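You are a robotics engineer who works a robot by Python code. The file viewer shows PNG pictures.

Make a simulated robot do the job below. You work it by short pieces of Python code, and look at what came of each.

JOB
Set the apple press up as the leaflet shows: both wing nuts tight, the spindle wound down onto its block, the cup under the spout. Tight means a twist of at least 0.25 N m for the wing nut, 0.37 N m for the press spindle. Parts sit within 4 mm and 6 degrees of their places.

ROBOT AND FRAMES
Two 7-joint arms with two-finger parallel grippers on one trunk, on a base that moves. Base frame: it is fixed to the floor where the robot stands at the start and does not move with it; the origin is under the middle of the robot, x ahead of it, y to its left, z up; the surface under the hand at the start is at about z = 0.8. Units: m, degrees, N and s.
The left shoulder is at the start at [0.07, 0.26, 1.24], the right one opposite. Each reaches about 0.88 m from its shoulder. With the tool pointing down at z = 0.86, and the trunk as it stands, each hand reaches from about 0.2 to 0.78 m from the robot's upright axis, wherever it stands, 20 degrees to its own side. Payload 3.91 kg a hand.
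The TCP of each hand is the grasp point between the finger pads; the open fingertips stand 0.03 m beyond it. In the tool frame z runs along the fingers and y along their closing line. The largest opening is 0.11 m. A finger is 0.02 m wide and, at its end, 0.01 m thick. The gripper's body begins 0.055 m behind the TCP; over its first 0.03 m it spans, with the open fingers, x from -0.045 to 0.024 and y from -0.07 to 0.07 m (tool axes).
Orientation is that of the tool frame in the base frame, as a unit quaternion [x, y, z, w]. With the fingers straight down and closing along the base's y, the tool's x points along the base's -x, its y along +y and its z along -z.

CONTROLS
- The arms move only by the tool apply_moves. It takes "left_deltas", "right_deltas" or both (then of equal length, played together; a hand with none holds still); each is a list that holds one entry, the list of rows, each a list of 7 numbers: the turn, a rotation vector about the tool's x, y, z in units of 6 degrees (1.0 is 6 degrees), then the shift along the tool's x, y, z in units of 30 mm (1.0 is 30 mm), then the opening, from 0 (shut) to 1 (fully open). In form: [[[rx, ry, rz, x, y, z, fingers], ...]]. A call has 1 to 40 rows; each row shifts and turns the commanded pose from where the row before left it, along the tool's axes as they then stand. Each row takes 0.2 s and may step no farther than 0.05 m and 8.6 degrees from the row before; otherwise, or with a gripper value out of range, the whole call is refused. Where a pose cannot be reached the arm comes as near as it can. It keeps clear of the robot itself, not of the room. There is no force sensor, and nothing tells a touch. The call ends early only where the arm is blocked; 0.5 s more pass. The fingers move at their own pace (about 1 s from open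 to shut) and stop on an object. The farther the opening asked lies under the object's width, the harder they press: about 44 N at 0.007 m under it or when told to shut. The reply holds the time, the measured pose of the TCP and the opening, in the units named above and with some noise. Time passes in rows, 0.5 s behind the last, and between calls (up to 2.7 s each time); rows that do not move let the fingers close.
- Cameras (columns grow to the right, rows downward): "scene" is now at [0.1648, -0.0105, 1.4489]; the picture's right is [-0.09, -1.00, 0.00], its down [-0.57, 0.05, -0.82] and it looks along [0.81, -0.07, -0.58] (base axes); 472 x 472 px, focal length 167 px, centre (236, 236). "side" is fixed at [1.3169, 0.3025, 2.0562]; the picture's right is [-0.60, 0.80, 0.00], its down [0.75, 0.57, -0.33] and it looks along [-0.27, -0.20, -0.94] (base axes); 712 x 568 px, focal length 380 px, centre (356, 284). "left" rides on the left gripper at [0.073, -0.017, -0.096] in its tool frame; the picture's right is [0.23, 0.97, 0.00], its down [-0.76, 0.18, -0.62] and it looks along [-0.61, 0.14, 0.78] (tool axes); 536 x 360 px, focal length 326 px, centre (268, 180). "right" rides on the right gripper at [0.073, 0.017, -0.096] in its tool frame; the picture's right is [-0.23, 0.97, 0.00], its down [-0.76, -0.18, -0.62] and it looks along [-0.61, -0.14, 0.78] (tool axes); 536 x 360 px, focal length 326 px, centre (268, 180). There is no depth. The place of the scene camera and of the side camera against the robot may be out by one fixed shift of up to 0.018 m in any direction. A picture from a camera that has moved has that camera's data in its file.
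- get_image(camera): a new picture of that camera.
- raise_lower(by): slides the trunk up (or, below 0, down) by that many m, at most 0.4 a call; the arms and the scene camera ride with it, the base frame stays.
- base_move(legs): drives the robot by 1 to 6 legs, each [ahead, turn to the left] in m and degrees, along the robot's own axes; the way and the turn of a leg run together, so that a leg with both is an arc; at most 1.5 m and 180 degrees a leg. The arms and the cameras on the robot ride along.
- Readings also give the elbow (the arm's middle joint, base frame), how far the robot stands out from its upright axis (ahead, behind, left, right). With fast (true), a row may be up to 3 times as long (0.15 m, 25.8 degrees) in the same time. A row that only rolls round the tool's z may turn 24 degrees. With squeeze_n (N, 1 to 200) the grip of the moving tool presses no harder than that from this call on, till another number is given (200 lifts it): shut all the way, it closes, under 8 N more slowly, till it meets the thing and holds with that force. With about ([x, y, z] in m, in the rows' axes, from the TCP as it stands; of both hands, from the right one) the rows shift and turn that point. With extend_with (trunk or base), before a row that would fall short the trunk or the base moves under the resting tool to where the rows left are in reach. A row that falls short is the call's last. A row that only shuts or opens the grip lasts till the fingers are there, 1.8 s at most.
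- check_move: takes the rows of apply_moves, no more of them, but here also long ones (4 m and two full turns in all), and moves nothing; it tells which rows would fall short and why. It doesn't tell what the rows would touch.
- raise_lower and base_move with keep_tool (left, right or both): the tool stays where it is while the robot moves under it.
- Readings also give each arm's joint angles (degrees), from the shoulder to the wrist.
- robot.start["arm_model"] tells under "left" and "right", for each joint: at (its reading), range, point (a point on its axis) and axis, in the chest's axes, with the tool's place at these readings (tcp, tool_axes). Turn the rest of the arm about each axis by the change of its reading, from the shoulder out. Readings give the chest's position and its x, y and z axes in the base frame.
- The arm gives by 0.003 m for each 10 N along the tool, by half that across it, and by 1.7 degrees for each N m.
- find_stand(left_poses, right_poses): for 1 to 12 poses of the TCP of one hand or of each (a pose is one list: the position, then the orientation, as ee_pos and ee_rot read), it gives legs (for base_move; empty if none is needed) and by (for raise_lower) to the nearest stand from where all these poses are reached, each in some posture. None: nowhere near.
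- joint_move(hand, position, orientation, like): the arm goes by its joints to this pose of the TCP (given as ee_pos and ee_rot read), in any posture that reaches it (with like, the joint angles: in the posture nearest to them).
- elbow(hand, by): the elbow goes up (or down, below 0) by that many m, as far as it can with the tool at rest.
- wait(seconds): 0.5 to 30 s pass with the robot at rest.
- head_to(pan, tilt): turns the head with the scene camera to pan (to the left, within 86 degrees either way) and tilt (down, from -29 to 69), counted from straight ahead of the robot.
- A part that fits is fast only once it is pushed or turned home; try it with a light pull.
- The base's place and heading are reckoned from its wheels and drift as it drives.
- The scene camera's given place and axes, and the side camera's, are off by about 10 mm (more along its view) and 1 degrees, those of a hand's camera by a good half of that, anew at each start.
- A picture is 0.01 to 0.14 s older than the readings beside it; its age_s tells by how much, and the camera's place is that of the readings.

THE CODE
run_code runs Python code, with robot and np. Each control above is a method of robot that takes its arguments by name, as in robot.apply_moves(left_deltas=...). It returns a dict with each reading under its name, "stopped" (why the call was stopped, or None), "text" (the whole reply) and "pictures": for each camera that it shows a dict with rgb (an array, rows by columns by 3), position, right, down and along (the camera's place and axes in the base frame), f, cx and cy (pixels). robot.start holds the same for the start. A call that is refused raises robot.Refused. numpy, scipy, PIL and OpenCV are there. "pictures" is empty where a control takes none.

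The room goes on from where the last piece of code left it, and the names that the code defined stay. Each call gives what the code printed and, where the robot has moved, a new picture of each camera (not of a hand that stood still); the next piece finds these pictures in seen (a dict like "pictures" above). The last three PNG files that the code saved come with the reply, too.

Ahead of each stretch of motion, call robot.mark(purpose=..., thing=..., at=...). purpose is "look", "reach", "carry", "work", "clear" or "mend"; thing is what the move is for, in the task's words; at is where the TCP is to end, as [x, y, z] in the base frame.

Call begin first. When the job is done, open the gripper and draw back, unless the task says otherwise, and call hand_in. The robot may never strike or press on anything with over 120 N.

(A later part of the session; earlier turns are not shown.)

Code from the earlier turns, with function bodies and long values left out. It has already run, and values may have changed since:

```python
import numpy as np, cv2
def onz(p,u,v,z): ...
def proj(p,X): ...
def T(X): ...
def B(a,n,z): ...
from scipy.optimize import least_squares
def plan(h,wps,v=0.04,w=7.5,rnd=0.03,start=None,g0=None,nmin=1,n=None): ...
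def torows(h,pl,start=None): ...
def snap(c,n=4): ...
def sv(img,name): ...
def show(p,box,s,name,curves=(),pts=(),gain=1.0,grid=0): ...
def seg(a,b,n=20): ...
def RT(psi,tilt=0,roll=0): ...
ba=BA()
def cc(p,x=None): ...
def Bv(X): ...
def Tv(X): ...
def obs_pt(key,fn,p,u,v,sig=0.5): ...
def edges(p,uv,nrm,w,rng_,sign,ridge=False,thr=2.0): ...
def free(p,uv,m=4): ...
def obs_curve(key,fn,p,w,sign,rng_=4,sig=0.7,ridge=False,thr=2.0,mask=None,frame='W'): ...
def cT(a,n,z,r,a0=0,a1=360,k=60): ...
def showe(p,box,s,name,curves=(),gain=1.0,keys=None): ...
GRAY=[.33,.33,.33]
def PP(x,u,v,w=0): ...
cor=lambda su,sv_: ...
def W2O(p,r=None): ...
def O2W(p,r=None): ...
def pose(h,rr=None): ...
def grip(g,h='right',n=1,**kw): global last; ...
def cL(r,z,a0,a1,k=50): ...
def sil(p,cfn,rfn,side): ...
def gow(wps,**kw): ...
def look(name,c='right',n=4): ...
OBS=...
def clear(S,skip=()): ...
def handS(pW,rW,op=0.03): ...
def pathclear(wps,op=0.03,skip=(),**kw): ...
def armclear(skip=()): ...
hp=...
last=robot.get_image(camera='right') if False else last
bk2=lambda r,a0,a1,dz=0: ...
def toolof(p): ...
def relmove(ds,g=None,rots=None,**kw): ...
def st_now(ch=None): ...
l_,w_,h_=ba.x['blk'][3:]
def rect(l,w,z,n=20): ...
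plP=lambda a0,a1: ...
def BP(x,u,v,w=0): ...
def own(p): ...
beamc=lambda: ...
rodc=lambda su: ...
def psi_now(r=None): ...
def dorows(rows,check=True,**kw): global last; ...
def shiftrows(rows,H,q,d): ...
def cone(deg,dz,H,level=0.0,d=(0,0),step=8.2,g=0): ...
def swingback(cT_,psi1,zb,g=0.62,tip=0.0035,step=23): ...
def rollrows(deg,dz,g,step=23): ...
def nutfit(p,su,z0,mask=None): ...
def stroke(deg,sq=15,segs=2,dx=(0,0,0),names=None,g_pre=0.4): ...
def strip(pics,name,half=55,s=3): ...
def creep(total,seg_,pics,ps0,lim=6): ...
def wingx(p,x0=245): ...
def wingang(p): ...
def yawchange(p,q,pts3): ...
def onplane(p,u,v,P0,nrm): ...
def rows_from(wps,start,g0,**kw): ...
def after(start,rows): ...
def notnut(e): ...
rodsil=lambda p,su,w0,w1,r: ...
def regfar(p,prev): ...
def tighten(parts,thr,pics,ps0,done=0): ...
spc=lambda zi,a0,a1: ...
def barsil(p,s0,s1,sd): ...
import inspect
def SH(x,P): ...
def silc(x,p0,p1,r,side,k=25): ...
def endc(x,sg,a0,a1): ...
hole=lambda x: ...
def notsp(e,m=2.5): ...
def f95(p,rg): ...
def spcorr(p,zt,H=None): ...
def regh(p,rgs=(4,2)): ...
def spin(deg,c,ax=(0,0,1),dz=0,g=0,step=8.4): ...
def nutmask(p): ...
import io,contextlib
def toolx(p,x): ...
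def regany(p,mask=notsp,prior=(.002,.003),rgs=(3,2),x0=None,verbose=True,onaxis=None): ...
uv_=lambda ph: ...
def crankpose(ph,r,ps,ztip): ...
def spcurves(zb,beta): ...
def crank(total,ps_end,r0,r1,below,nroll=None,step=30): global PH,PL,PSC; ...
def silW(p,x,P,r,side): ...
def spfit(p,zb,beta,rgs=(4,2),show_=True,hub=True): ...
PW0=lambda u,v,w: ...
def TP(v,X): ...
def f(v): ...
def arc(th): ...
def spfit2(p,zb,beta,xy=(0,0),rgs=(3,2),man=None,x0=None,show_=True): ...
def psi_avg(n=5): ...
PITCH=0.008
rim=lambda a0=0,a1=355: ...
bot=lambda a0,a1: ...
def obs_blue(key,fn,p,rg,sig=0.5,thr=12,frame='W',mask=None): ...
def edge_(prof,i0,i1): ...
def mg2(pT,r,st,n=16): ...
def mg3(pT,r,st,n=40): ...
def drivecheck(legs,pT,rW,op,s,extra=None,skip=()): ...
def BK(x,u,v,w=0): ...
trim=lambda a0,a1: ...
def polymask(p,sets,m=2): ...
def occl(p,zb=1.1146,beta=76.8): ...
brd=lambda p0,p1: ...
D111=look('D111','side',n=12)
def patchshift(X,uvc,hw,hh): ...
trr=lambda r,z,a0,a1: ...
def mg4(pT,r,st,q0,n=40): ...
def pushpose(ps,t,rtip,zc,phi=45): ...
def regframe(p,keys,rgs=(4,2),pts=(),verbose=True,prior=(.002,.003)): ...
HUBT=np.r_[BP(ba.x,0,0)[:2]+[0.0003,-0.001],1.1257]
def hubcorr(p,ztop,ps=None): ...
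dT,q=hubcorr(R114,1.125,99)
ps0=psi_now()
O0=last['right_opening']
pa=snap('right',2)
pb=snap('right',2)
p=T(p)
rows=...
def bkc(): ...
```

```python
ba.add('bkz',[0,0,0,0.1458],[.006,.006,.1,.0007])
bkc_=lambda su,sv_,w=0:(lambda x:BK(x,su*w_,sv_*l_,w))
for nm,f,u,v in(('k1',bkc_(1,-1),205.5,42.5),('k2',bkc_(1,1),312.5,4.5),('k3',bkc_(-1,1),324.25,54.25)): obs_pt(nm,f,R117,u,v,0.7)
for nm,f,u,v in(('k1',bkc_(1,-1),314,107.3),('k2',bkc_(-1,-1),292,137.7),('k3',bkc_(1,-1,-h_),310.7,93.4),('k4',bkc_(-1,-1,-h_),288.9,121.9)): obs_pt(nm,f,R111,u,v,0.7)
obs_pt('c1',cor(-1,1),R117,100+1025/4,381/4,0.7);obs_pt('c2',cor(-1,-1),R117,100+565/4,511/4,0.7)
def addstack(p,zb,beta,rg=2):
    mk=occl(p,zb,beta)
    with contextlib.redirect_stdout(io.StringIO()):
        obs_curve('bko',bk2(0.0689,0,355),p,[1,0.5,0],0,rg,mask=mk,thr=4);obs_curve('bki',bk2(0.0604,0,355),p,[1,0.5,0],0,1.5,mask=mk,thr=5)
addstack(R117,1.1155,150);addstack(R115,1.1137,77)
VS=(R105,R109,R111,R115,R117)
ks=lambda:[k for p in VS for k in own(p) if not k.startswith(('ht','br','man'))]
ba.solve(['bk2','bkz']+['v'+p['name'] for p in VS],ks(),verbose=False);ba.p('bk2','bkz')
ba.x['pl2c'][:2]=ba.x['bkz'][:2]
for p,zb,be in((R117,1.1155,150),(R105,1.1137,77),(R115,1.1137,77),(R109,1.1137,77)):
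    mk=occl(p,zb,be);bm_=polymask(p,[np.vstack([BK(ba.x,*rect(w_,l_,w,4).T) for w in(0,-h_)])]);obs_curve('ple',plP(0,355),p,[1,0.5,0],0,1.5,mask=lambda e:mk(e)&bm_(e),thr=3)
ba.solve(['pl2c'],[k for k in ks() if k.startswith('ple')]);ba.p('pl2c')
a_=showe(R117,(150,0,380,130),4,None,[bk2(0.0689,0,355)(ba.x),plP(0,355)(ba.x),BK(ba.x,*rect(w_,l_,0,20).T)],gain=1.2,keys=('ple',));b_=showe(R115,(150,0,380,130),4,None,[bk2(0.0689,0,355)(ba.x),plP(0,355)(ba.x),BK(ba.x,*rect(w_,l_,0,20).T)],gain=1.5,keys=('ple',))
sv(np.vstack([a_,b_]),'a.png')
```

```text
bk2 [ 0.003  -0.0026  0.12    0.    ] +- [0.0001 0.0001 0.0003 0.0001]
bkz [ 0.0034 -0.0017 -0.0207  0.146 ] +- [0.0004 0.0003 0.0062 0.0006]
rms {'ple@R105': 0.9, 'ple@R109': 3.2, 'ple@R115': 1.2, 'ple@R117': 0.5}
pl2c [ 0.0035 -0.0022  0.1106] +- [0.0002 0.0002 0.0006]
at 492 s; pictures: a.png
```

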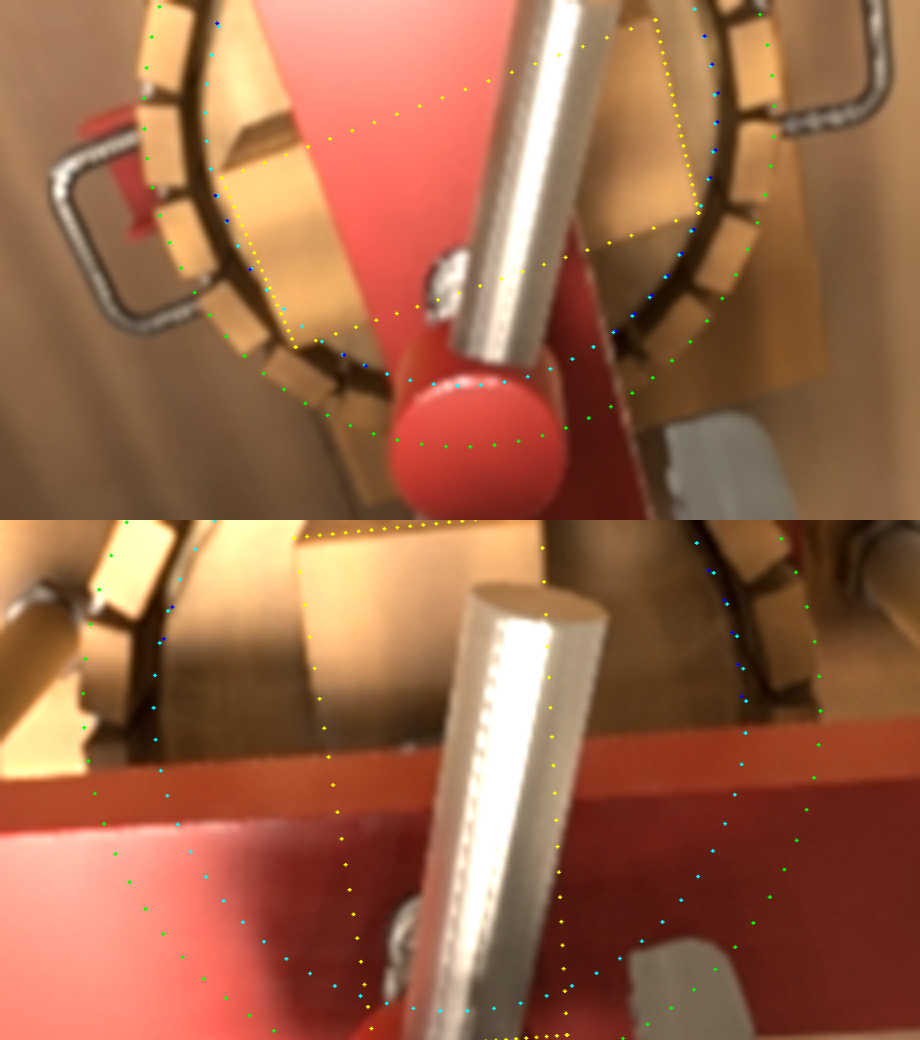

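```python
OBS['spindle']=np.vstack([seg(HUBT-[0,0,0.004]-0.056*uv_(150),HUBT-[0,0,0.004]+0.056*uv_(150),20),cT(HUBT[0],HUBT[1],1.128,0.0118,k=12)])
RP=RT(43,38);LEAD=np.array([0.0095,0,0.029]);cb=PP(ba.x,0.003,-0.0026,0)
def tipat(rtip,zc=0.922,phi=38): return T(B(*(np.r_[cb[:2],zc]+rtip*uv_(phi)))-RP.apply(LEAD))
P3=tipat(0.0689+0.008);print(P3,mg4(P3,RP,st_now(),[20,85,-90,112,-60,-45,75]))
wp=[((0.29,0.16,1.18),RT(125,6),0.35),((0.355,0.135,1.07),RT(65,27),0.15),(tuple(P3+0.025*uv_(40)+[0,0,0.03]),RP,0.15),(tuple(P3),RP,0.15,0.015)]
print(pathclear(wp),clear(handS(B(*tipat(0.065)),RP,0.0165))[:5])
pl=plan('right',[(*W2O(B(*w[0]),w[1]),*w[2:]) for w in wp],w=8);print(len(pl),robot.check_move(right_deltas=[torows('right',pl)])['text'][:500])
```

```text
[0.327  0.1775 0.939 ] (30, [35, 86, -114, 112, -53, -42, 77])
[(0.025, 'trayrim'), (0.026, 'spindle'), (0.03, 'basket'), (0.038, 'rods')] [(0.019, 'basket'), (0.023, 'trayrim'), (0.027, 'rods'), (0.032, 'beam'), (0.035, 'handle')]
22 every row is in reach
at 492 s; pictures: scene, side
```

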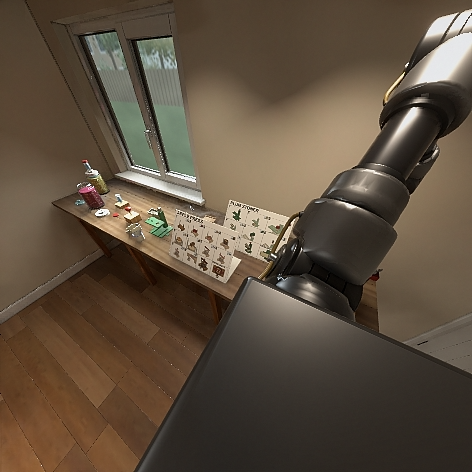

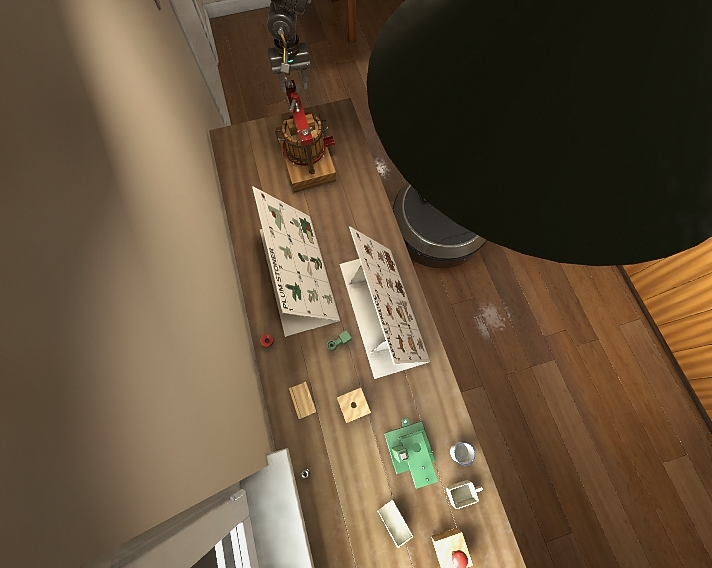

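```python
gow(wp,w=8);armclear();look('R118',n=8)
def lowc(): return [PP(ba.x,*rect(0.1339,0.084,0,60).T),bk2(0.0689,0,355)(ba.x),trr(0.0814,0.0227,0,355)(ba.x),PP(ba.x,0.1083,0,np.linspace(0,0.17,20)),PP(ba.x,np.linspace(-0.0158,0.0158,10),-0.1169,0.0127),PP(ba.x,[0.0572,-0.0572],-0.0572,0.0112)]
showe(R118,(0,0,536,290),2.5,'a.png',lowc(),gain=1.2);
```

```text
right 22 rows; err mm [-0.8 -1.  -2.3] deg [-0.34  0.15 -0.11]
t 497.1 stopped None base [0.1618, 0.0695, 50.2] chest 1.4088
  left T [ 0.8847 -0.7502  1.318 ] [-0.023, 0.975, 0.063, 0.211] open 0.1099 q [-33.5, 129.9, 37.3, 119.1, -46.6, 13.5, 108.1]
  right T [0.3038 0.1773 0.9367] [0.687, -0.648, 0.237, 0.227] open 0.0164 q [-13.1, 86.2, -62.8, 111.9, -57.1, -42.6, 75.9]
elbow [0.4094 0.1889 1.3542] wrist [0.4124 0.0979 1.0858] arm [(0.081, 'nutA'), (0.087, 'beam')] hand [(0.023, 'trayrim'), (0.03, 'basket'), (0.038, 'rods')]
at 497 s; pictures: scene, right, side, a.png
```

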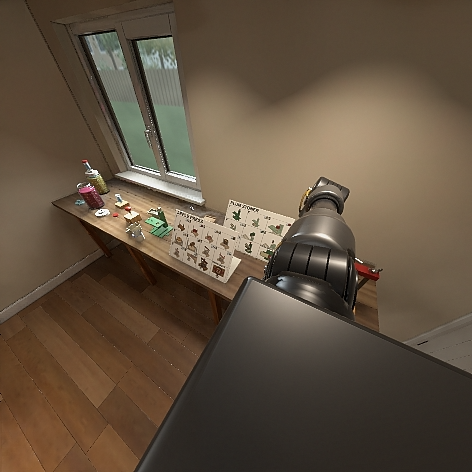

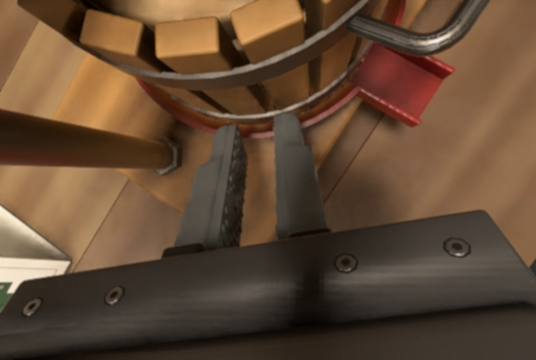

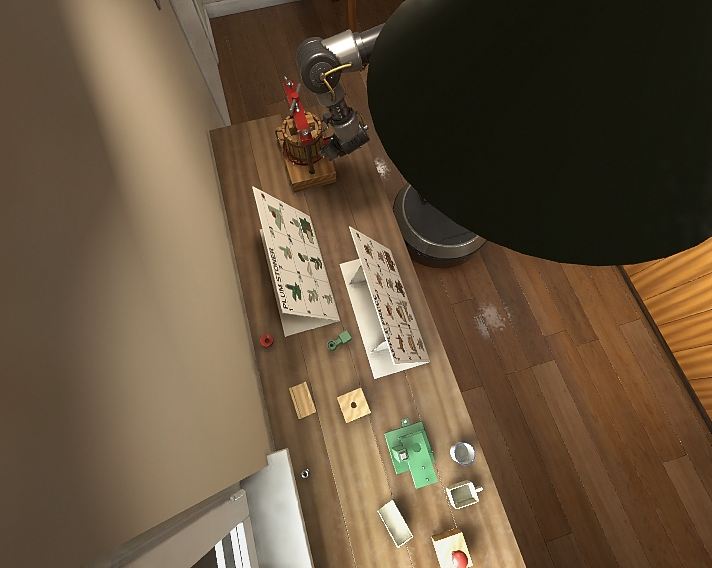

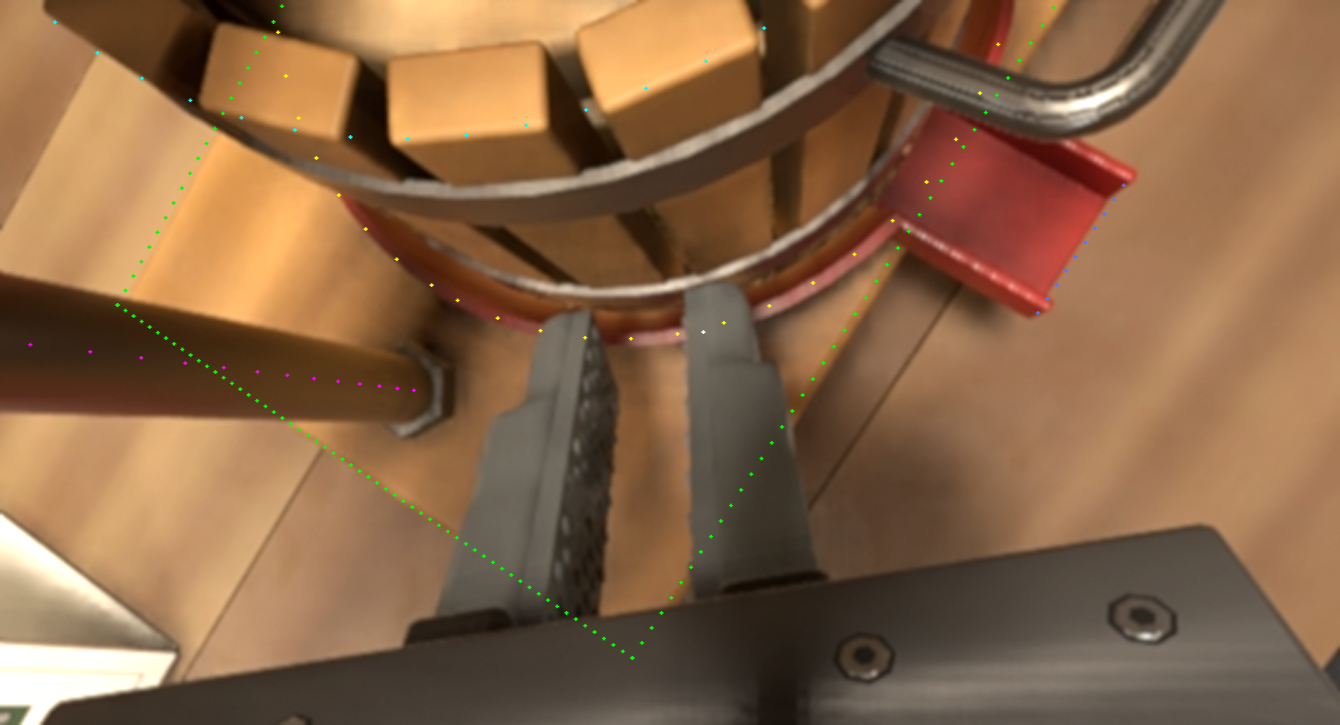

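```python
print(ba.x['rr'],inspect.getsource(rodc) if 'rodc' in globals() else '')
ba.add('rod',[0.0072],[0.001]);ba.add('hoop',[0.0712,0.035,0.0712,0.111],[.001,.004,.001,.003])
rods_=lambda p,su,sd:sil(p,lambda x:PP(x,su*0.1083,0,np.linspace(0.02,0.13,25)),lambda x:x['rod'][0],sd)
def hoopc(i,a0,a1): return lambda x:PP(x,*(cL(x['hoop'][2*i],x['hoop'][2*i+1],a0,a1,50)+[*x['bk2'][:2],0]).T)
spc=lambda su:(lambda x:PP(x,x['tray2'][0]+su*0.0158,x['tray2'][1]-0.1169,0.0127))
def reglow(p,rgs=(6,3,2),x0=None,pts=True,verbose=True):
    ba.add('v'+p['name'],np.zeros(6),[.003]*3+[.005]*3)
    if x0 is not None: ba.x['v'+p['name']]=np.array(x0,float)
    for rg in rgs:
        with contextlib.redirect_stdout(io.StringIO()):
            for sd in(1,-1): obs_curve(f'rod{sd}',rods_(p,1,sd),p,GRAY,0,rg)
            obs_curve('bdr',brd((0.075,0.084),(0.122,0.084)),p,[1,0,-1],0,rg,thr=1);obs_curve('bdf',brd((0.03,-0.084),(0.085,-0.084)),p,[1,0,-1],0,rg,thr=1)
            obs_curve('trim',trr(0.0814,0.0215,-75,25),p,[1,-1.5,0],0,min(rg,3),thr=1.5)
            for su in(1,-1): obs_curve(f'spo{su}',lambda x,su=su:PP(x,x['tray2'][0]+su*0.0158,x['tray2'][1]-np.linspace(0.092,0.113,15),0.0127),p,[1,-1.5,0],0,min(rg,3))
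        ba.solve(['v'+p['name']]+(['rod'] if p is R118 else []),own(p),verbose=verbose and rg==rgs[-1])
    ba.p('v'+p['name'],'rod')
reglow(R118)
showe(R118,(0,0,536,290),2.5,'a.png',lowc()+[hoopc(0,-100,20)(ba.x),hoopc(1,-100,20)(ba.x)],gain=1.2);
```

```text
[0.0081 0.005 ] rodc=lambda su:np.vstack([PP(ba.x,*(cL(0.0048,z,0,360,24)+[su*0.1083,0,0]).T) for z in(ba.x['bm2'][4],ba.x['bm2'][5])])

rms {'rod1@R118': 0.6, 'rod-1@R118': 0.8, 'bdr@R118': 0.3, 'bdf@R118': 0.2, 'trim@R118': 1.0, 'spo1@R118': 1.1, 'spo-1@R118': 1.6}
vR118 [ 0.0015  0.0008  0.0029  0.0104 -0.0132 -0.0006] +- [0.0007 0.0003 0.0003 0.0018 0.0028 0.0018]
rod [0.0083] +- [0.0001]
at 497 s; pictures: a.png
```

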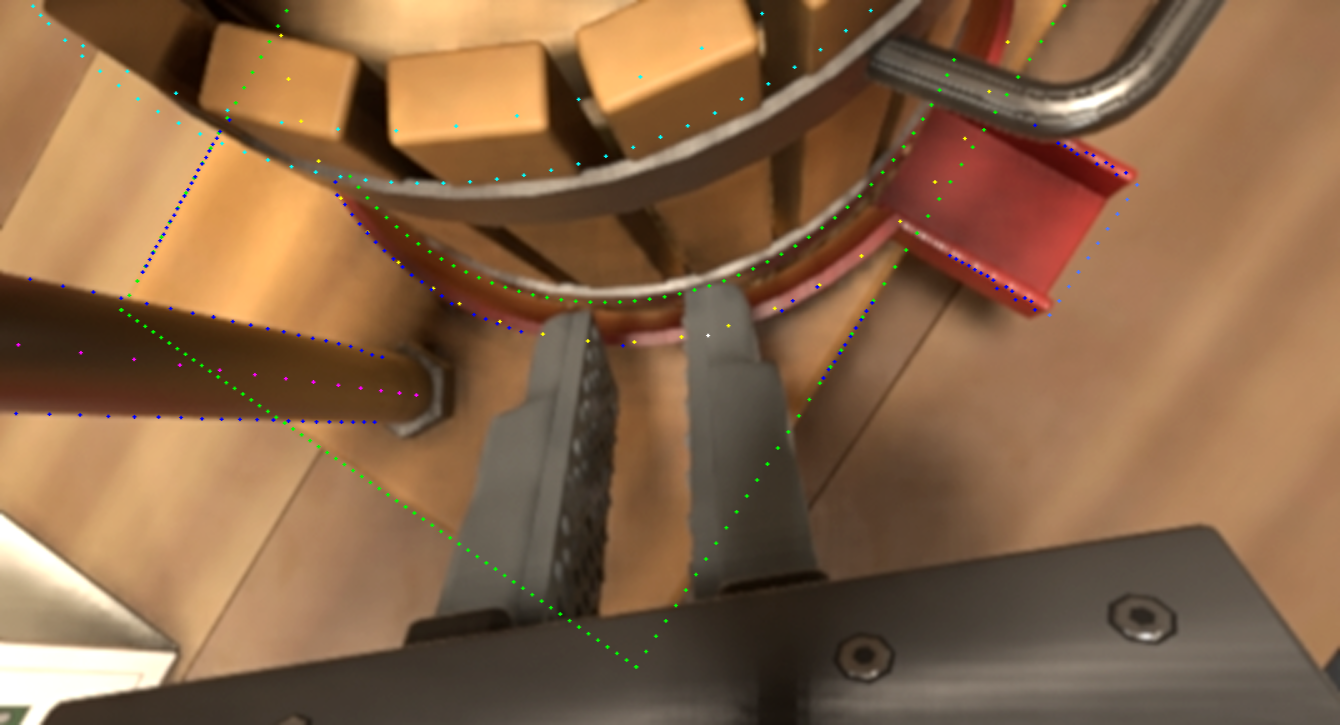

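```python
ba.add('vR118',np.zeros(6),[.002]*3+[.003]*3);ba.solve(['vR118'],own(R118),verbose=False)
addk=lambda: None
for rg in(5,3):
    obs_curve('bko',bk2(0.0689,-75,0),R118,[1,0.5,0],0,rg*1.5,thr=3);ba.solve(['vR118'],own(R118),verbose=rg==3)
ba.p('vR118');tl=toolof(R118)
for y in(-0.010,0.010): P=T(tl[0]+tl[1].apply(LEAD+[0,y,0]));print('tip r',np.linalg.norm(P[:2]-cb[:2]),'z',P[2])
def anchor(p,P,w,rg,thr=1.5):
    c_=cc(p);uv=proj(c_,Bv(P));tg=np.gradient(uv,axis=0);tg/=np.linalg.norm(tg,axis=1,keepdims=True);nr=np.stack([-tg[:,1],tg[:,0]],1)
    e,ok=edges(p,uv,nr,w,rg,0,False,thr);ok&=free(p,e,8);W=Bv(P);z=(W-c_['position'])@c_['along'];d_=e-uv
    res=np.sum(d_*nr,1);ok&=np.abs(res-np.median(res[ok]))<1.5
    return (W+(z/c_['f'])[:,None]*(d_[:,:1]*c_['right']+d_[:,1:]*c_['down']))[ok],nr[ok],w
FRM=[anchor(R118,f(ba.x),w,4) for f,w in((rods_(R118,1,1),GRAY),(rods_(R118,1,-1),GRAY),(brd((0.075,0.084),(0.122,0.084)),[1,0,-1]),(brd((0.03,-0.084),(0.085,-0.084)),[1,0,-1]),
   (trr(0.0814,0.0215,-75,25),[1,-1.5,0]),(lambda x:PP(x,np.linspace(-0.011,0.011,15),-0.1175,0.003),[1,-1.5,0]),(lambda x:PP(x,0.0158,-np.linspace(0.095,0.113,15),0.008),[1,-1.5,0]))]
SP=np.array([(222,28),(358,58),(202,100),(338,135),(390,62),(543,44),(391,143),(547,130),(578,35),(607,115),(757,50)])/2.5
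SP3=np.array([onz(R118,u,v,0.8679+0.120) for u,v in SP])
def nudge(p):
    ba.add('v'+p['name'],np.zeros(6),[.003]*3+[.005]*3);ba.x['v'+p['name']]=ba.x['vR118'].copy();v0=ba.x['vR118'].copy();key='v'+p['name']
    for rg in(4,2):
        ob=[]
        for W,nr,w in FRM:
            e,ok=edges(p,proj(cc(p),W),nr,w,rg,0,False,1.5);ok&=free(p,e,6);ob.append((W[ok],nr[ok],e[ok]))
        def f(v):
            c_=cc(p,{**ba.x,key:v});return np.concatenate([np.sum((proj(c_,W)-e)*nr,1)/0.5 for W,nr,e in ob if len(W)]+[(v-v0)/([.001]*3+[.003]*3)])
        s=least_squares(f,ba.x[key],x_scale=1e-3,loss='soft_l1');ba.x[key]=s.x
    g0=hp(cv2.cvtColor(R118['rgb'],cv2.COLOR_RGB2GRAY));g1=hp(cv2.cvtColor(p['rgb'],cv2.COLOR_RGB2GRAY));best=None
    for k in(0,0.002,0.004):
        gs=proj(cc(p),SP3+B(*(-k*uv_(35)))-B(0,0,0)).astype(np.float32)
        u1,st_,er=cv2.calcOpticalFlowPyrLK(g0,g1,(SP-0.5).astype(np.float32),gs-0.5,winSize=(19,19),maxLevel=1,flags=cv2.OPTFLOW_USE_INITIAL_FLOW)
        if best is None or np.median(er)<best[0]: best=(np.median(er),u1+0.5)
    X1=np.array([T(onz(p,u,v,0.9879)) for u,v in best[1]]);X0=Tv(SP3);c0=cb[:2]
    def g(v): Rm=np.array([[np.cos(v[2]),-np.sin(v[2])],[np.sin(v[2]),np.cos(v[2])]]);return (((X0[:,:2]-c0)@Rm.T+c0+v[:2]-X1[:,:2])/1e-4).ravel()
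    t=least_squares(g,[0,0,0],x_scale=[1e-3,1e-3,.01],loss='soft_l1')
    print('frame rms',s.fun.std().round(2),'view change',(s.x-v0).round(4),'| basket moved mm',(t.x[:2]*1e3).round(2),'turn',np.degrees(t.x[2]).round(2),'rms mm',(t.fun.std()/10).round(2),'mean pt shift',(np.median(X1-X0,0)*1e3).round(2),'| hand moved',((T(toolof(p)[0])-T(toolof(R118)[0]))*1e3).round(1));return t.x
nudge(R118)
relmove([-0.0085*uv_(35)+[0,0,0.001]],v=0.003);look('R119',n=8);nudge(R119)
sv(np.vstack([show(p_,(0,0,536,180),2.5,None,gain=1.2) for p_ in(R118,R119)]),'a.png')
```

```text
rms {'rod1@R118': 0.8, 'rod-1@R118': 0.8, 'bdr@R118': 0.3, 'bdf@R118': 0.2, 'trim@R118': 1.8, 'spo1@R118': 1.1, 'spo-1@R118': 2.1, 'bko@R118': 0.9}
vR118 [-0.0011 -0.0006  0.0011  0.0009 -0.0034  0.0019] +- [0.0003 0.0001 0.0002 0.0008 0.0011 0.0012]
tip r 0.07690337238397302 z 0.9183659646872117
tip r 0.07525834730210923 z 0.9183950875444917
frame rms 0.19 view change [-0.0011 -0.0006  0.001   0.0008 -0.0033  0.0018] | basket moved mm [-19.59  -7.64] turn 5.46 rms mm 1.65 mean pt shift [-16.96  -3.44   0.  ] | hand moved [0. 0. 0.]
right 5 rows; err mm [-1.2  2.5 -0.2] deg [ 0.34  0.12 -0.09]
t 498.4 stopped None base [0.1618, 0.0695, 50.2] chest 1.4088
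  left T [ 0.8848 -0.7507  1.3178] [-0.023, 0.975, 0.063, 0.211] open 0.1099 q [-33.5, 129.9, 37.3, 119.1, -46.6, 13.5, 108.1]
  right T [0.2976 0.1805 0.9381] [0.687, -0.649, 0.235, 0.226] open 0.0163 q [-14.2, 87.0, -63.6, 111.8, -53.9, -42.2, 74.3]
frame rms 0.57 view change [ 0.0022  0.0003 -0.0009  0.0014  0.0001  0.0028] | basket moved mm [-17.96  -7.85] turn 7.18 rms mm 6.02 mean pt shift [-13.05  -2.42   0.  ] | hand moved [-5.2  2.6  0.6]
at 498 s; pictures: scene, right, side, a.png
```

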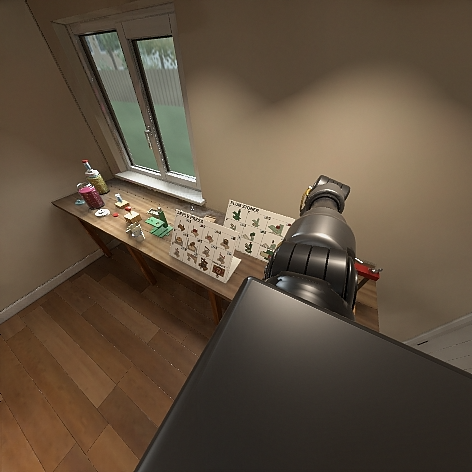

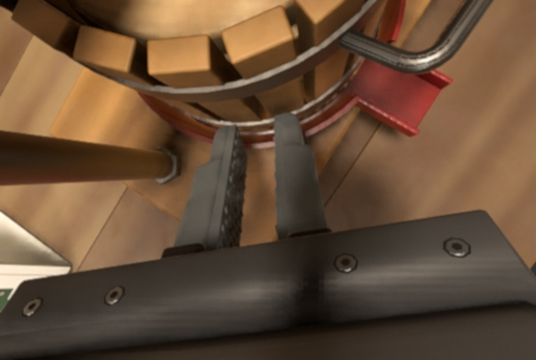

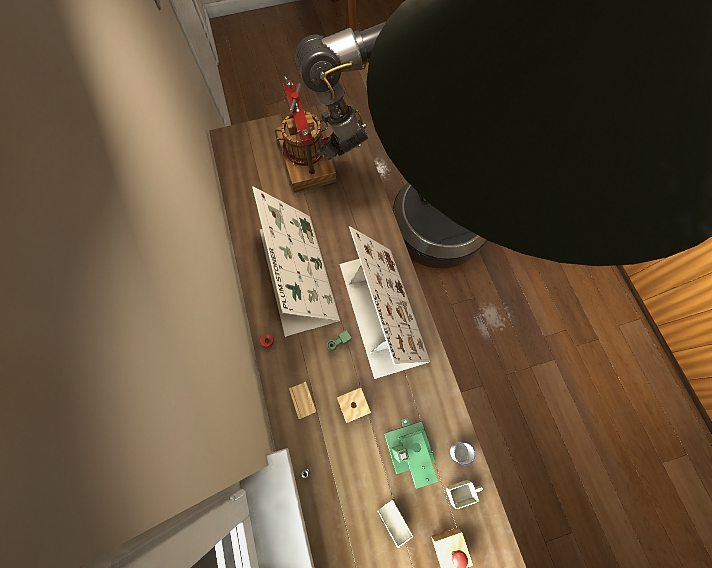

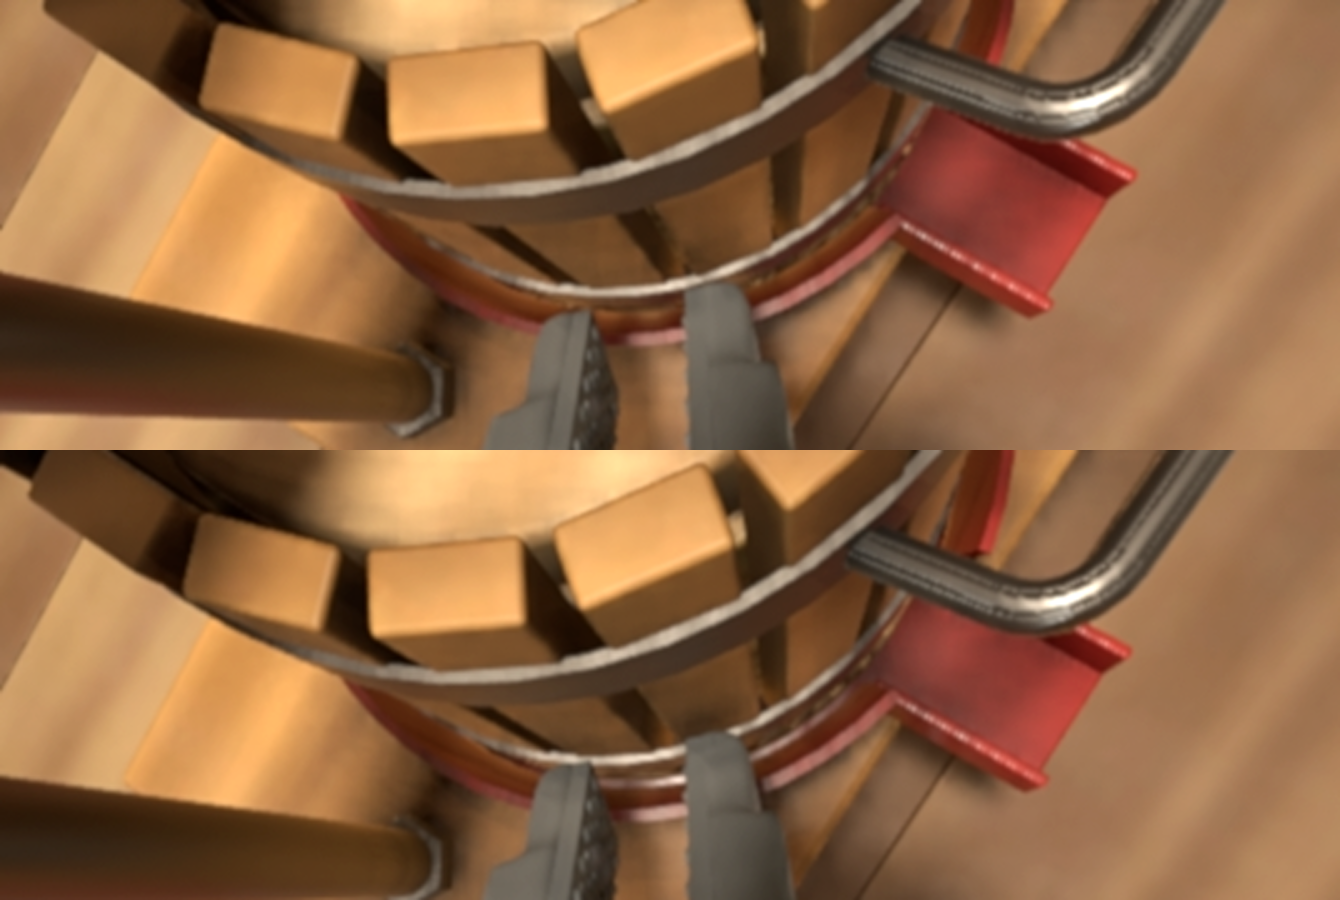

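```python
SP3=np.array([onz(cc(R118),u,v,0.9879) for u,v in SP]);print(np.linalg.norm(Tv(SP3)[:,:2]-cb[:2],axis=1))
V118=ba.x['vR118'].copy()
def nudge(p,guess=(0,0.002,0.004)):
    key='v'+p['name'];ba.add(key,np.zeros(6),[.003]*3+[.005]*3);ba.x[key]=V118.copy();v0=V118
    for rg in(5,3,2):
        ob=[]
        for W,nr,w in FRM:
            e,ok=edges(p,proj(cc(p),W),nr,w,rg,0,False,1.5);ok&=free(p,e,6);ob.append((W[ok],nr[ok],e[ok]))
        def f(v):
            c_=cc(p,{**ba.x,key:v});return np.concatenate([np.sum((proj(c_,W)-e)*nr,1)/0.5 for W,nr,e in ob if len(W)]+[(v-v0)/([.001]*3+[.002]*3)])
        s=least_squares(f,ba.x[key],x_scale=1e-3,loss='soft_l1');ba.x[key]=s.x
    g0=hp(cv2.cvtColor(R118['rgb'],cv2.COLOR_RGB2GRAY));g1=hp(cv2.cvtColor(p['rgb'],cv2.COLOR_RGB2GRAY));best=None
    for k in guess:
        gs=proj(cc(p),SP3+B(*(-k*uv_(35)))-B(0,0,0)).astype(np.float32)
        u1,st_,er=cv2.calcOpticalFlowPyrLK(g0,g1,(SP-0.5).astype(np.float32),gs-0.5,winSize=(19,19),maxLevel=1,flags=cv2.OPTFLOW_USE_INITIAL_FLOW)
        if best is None or np.median(er)<best[0]: best=(np.median(er),u1+0.5)
    X1=np.array([T(onz(cc(p),u,v,0.9879)) for u,v in best[1]]);X0=Tv(SP3);c0=cb[:2]
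    def g(v): Rm=np.array([[np.cos(v[2]),-np.sin(v[2])],[np.sin(v[2]),np.cos(v[2])]]);return (((X0[:,:2]-c0)@Rm.T+c0+v[:2]-X1[:,:2])/1e-4).ravel()
    t=least_squares(g,[0,0,0],x_scale=[1e-3,1e-3,.01],loss='soft_l1')
    print('frame rms',s.fun.std().round(2),'view change',(s.x-v0).round(4),'| basket moved mm',(t.x[:2]*1e3).round(2),'turn',np.degrees(t.x[2]).round(2),'rms mm',(t.fun.std()/10).round(2),'mean pt shift',(np.median(X1-X0,0)*1e3).round(2),'| hand moved',((T(toolof(p)[0])-T(toolof(R118)[0]))*1e3).round(1));return t.x
nudge(R119);tl=toolof(R119)
for y in(-0.010,0.010): P=T(tl[0]+tl[1].apply(LEAD+[0,y,0]));print('tip r',np.linalg.norm(P[:2]-cb[:2]),'z',P[2])
D119=look('D119','side',n=8);box=(268,85,345,200);sv(np.hstack([show(D111,box,8,None,gain=1.35),show(D119,box,8,None,gain=1.35)]),'a.png')
```

```text
[0.0608 0.0607 0.0684 0.0686 0.061  0.061  0.069  0.0693 0.0611 0.0694 0.0695]
frame rms 0.55 view change [ 0.0022  0.0003 -0.0009  0.0011  0.      0.0026] | basket moved mm [-1.57  1.9 ] turn 0.72 rms mm 0.2 mean pt shift [-1.12  2.58  0.  ] | hand moved [-5.2  2.5  0.6]
tip r 0.07118462569205954 z 0.9188736998727652
tip r 0.0699469865153958 z 0.9188762367193618
at 498 s; pictures: a.png
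```

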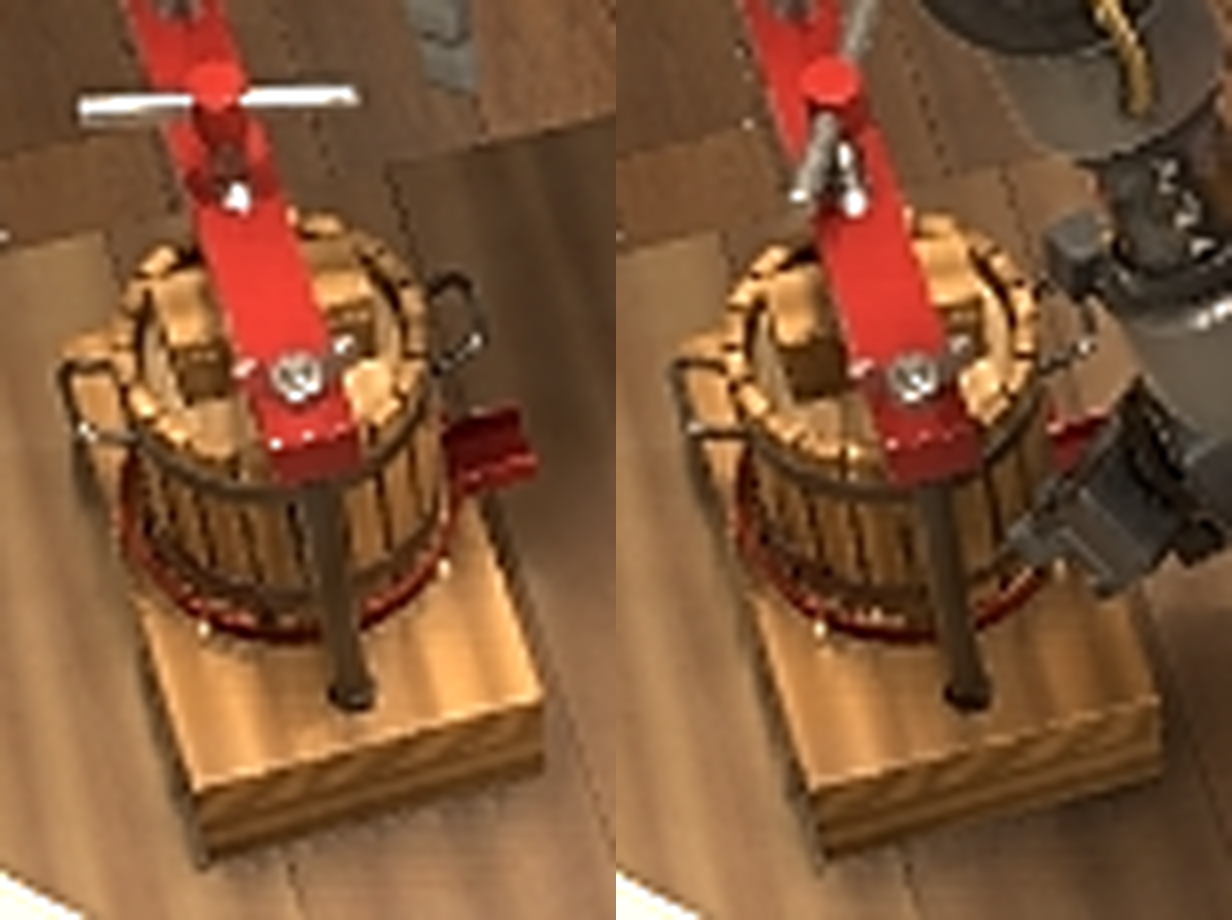

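```python
p,r=O2W(*pose('right'));p=T(p);e1=np.array([-0.0015,0.0004,0])
rows=torows('right',[(*W2O(B(*(p+dd)),r),0.15) for dd in(e1*0.5,e1,e1,e1+0.003*uv_(38),e1+0.0095*uv_(38))])
dorows(rows);look('R120',n=8);mv=nudge(R120,guess=(0.002,0.004,0.006))
sv(np.vstack([show(p_,(0,0,536,180),2.5,None,gain=1.2) for p_ in(R118,R120)]),'a.png')
```

```text
5 rows T [0.3238 0.1764 0.9385] psi 42.93 open 0.0163 q [-13.4, 86.4, -62.9, 112.4, -56.8, -42.8, 76.0] t 499.8
frame rms 0.43 view change [ 0.001   0.001  -0.0007 -0.0003  0.0023  0.0018] | basket moved mm [-2.06  2.81] turn 0.95 rms mm 1.64 mean pt shift [-1.47  3.77  0.  ] | hand moved [-1.6 -1.3  1.1]
at 500 s; pictures: scene, right, side, a.png
```

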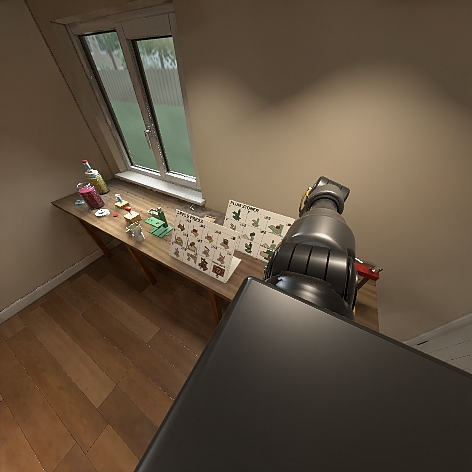

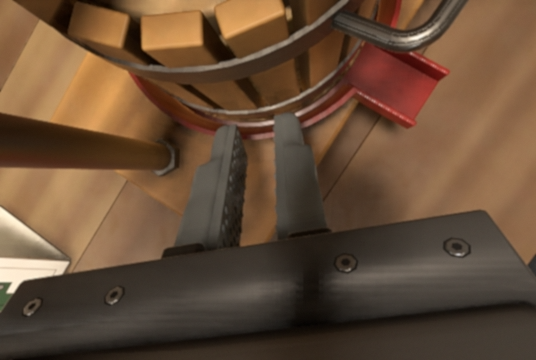

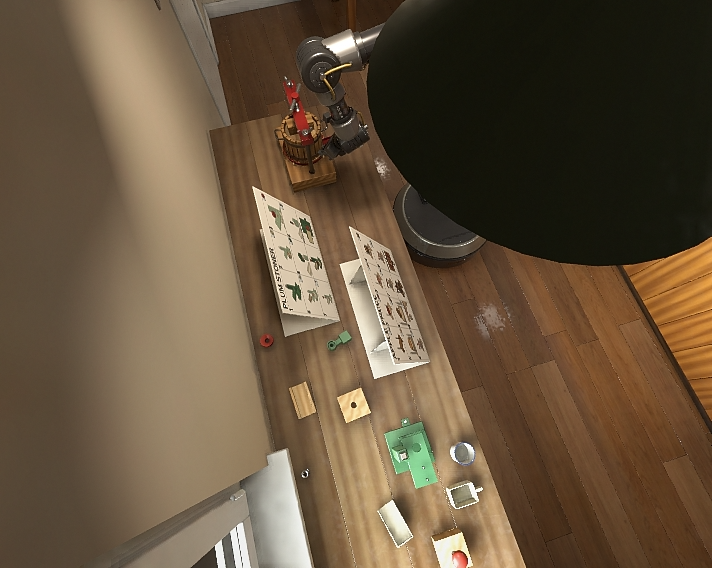

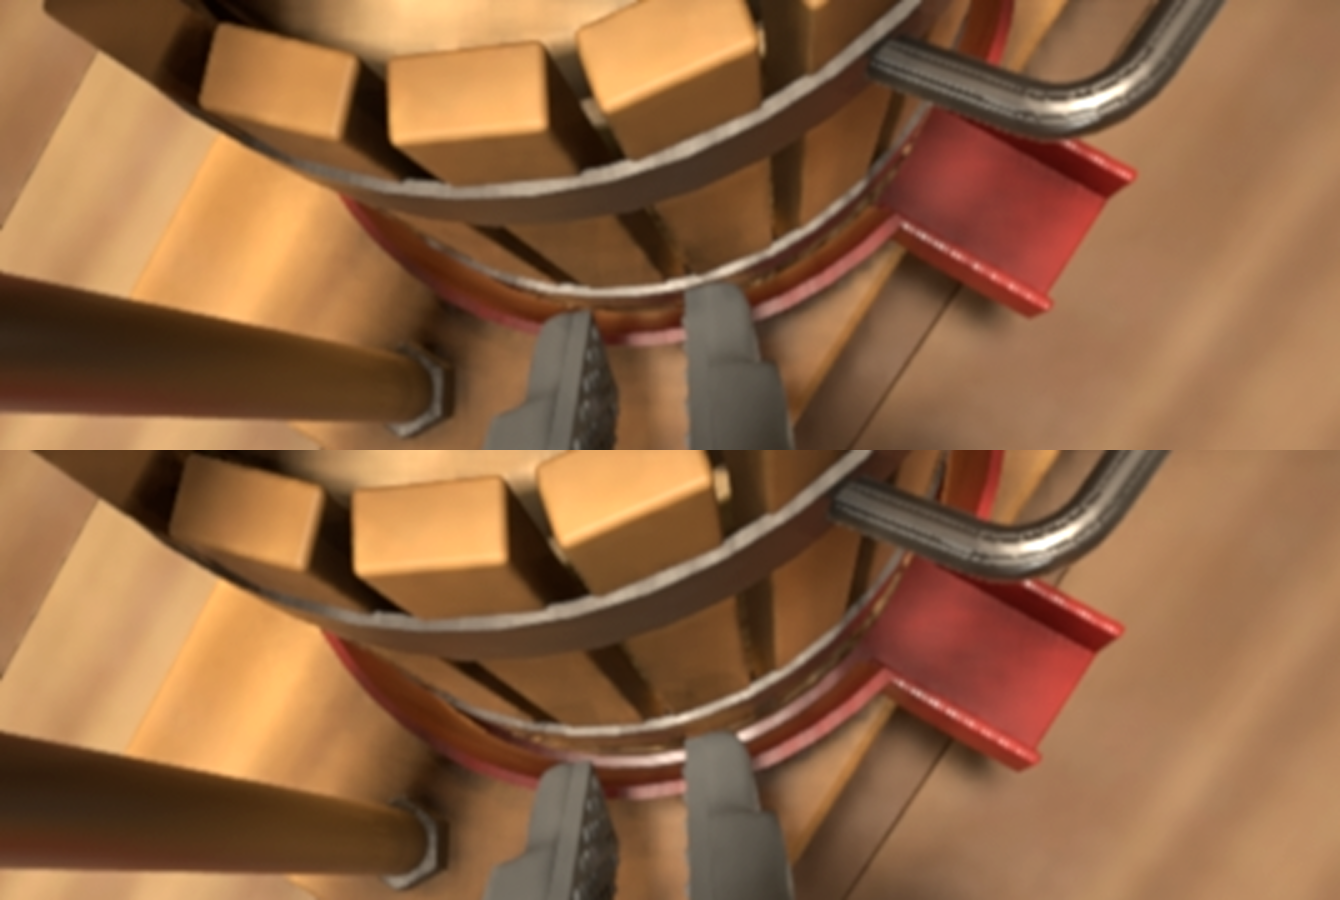

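```python
print('disc',ba.x['disc'],'dth',ba.x['dth'],'grid',ba.x['grid'],'tray',ba.x['tray'])
def unwrap(p,c,w,r0=0.064,r1=0.086,a0=-95,a1=15):
    A,Rr=np.meshgrid(np.radians(np.linspace(a0,a1,1300)),np.linspace(r0,r1,330));X=PP(ba.x,c[0]+Rr*np.cos(A),c[1]+Rr*np.sin(A),w)
    uv=proj(cc(p),Bv(X.reshape(-1,3))).reshape(*A.shape,2).astype(np.float32)-0.5;im=np.clip(cv2.remap(p['rgb'],uv[...,0],uv[...,1],cv2.INTER_CUBIC)*1.4,0,255).astype(np.uint8)
    for r_ in np.arange(0.066,0.086,0.002):
        y=int((r_-r0)/(r1-r0)*329);cv2.putText(im,f'{r_*1e3:.0f}',(2,y+4),0,0.4,(0,255,0),1)
        for x in range(60,1300,120): cv2.line(im,(x,y),(x+8,y),(0,255,0),1)
    return im
sv(np.vstack([unwrap(p,(0,0),0.0118) for p in(R118,R119,R120)]),'a.png')
```

```text
disc [1.1219 0.4874 0.8206 0.0702] dth [0.0078] grid [0.0011 0.0007 0.0118] tray [0.5253 0.1384 0.8216 0.0814 0.8029 0.0727]
at 500 s; pictures: a.png
```

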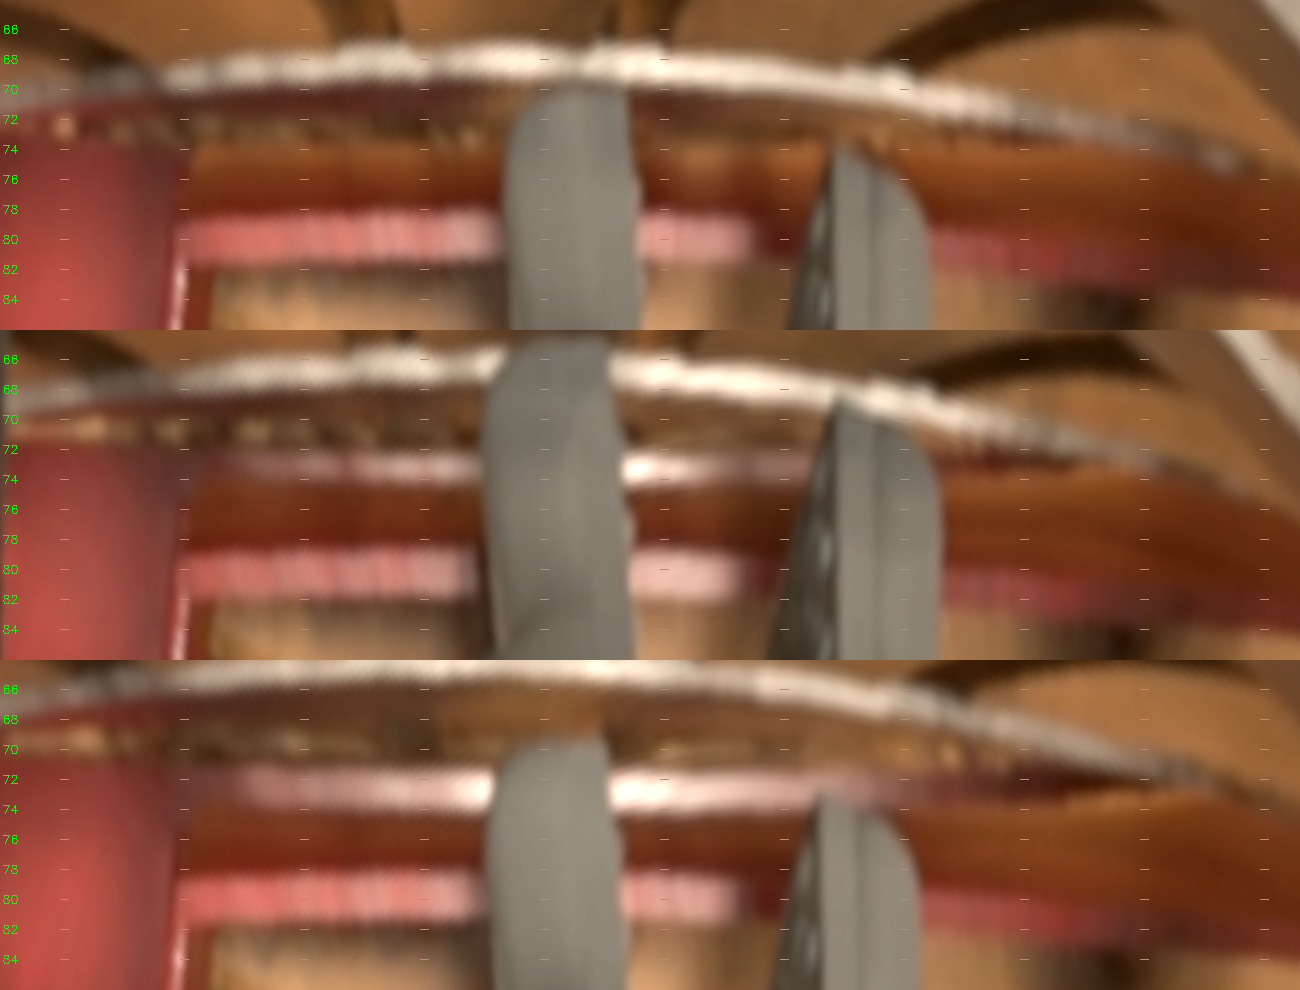

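```python
robot.mark(purpose='reach',thing='press spindle',at=[float(v) for v in W2O(B(0.246,0.245,1.134),RT(128))[0]])
HUBT=np.r_[BP(ba.x,0,0)[:2],1.1267]
wp=[(tuple(P3+0.025*uv_(40)+[0,0,0.03]),RP,0.15),((0.355,0.135,1.08),RT(65,27),0.3),((0.30,0.17,1.185),RT(110,6),0.5),((HUBT[0],HUBT[1]-0.0015,1.178),RT(128),0.5)]
print(pathclear(wp));gow(wp,w=8);armclear();look('R121',n=8)
cS,be=spfit2(R121,1.1155,150,x0=ba.x['vR114'])
```

```text
[(0.022, 'spindle'), (0.031, 'basket'), (0.04, 'trayrim'), (0.042, 'beam')]
right 15 rows; err mm [ 0.1 -0.5 -0.3] deg [-0.12  0.01  0.06]
t 503.9 stopped None base [0.1618, 0.0695, 50.2] chest 1.4084
  left T [ 0.8846 -0.7504  1.3179] [-0.022, 0.975, 0.063, 0.211] open 0.1099 q [-33.4, 129.9, 37.3, 119.1, -46.6, 13.6, 108.1]
  right T [0.2202 0.2396 1.1779] [1.0, -0.013, -0.001, 0.001] open 0.0554 q [17.2, 133.7, -121.1, 107.0, 6.5, 24.3, -56.5]
elbow [0.3198 0.1046 1.6351] wrist [0.2454 0.2438 1.3675] arm [(0.195, 'spindle'), (0.245, 'nutA')] hand [(0.027, 'spindle'), (0.081, 'beam'), (0.081, 'nutA')]
R121 hole in tool [-0.0003 -0.0019  0.111 ] tool [0.2446 0.2464 1.1774] tilt [-0.07 -0.15]
rms {'be-10@R121': 0.6, 'be-11@R121': 0.4, 'bn-1@R121': 0.5, 'be10@R121': 0.9, 'be11@R121': 1.4, 'bn1@R121': 0.3, 'ht@R121': 0.9, 'br11@R121': 0.6, 'br1-1@R121': 0.3, 'br-11@R121': 0.4}
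sR121 [1.1154 2.6419 0.0002 0.0003] +- [0.001  0.0023 0.0004 0.0005]
vR121 [ 0.0009  0.0002 -0.001   0.0012 -0.0008  0.0047] +- [0.0008 0.0006 0.0003 0.0027 0.0025 0.0016]
hub top 1.1266835289022128 bar 151.36974238572702 tool [0.2447 0.2463 1.1773] reading [0.2452 0.2439 1.1777] bar centre in tool [-0.     -0.0017  0.062 ] psi 127.84574765692594
at 504 s; pictures: scene, right, side, a.png
```

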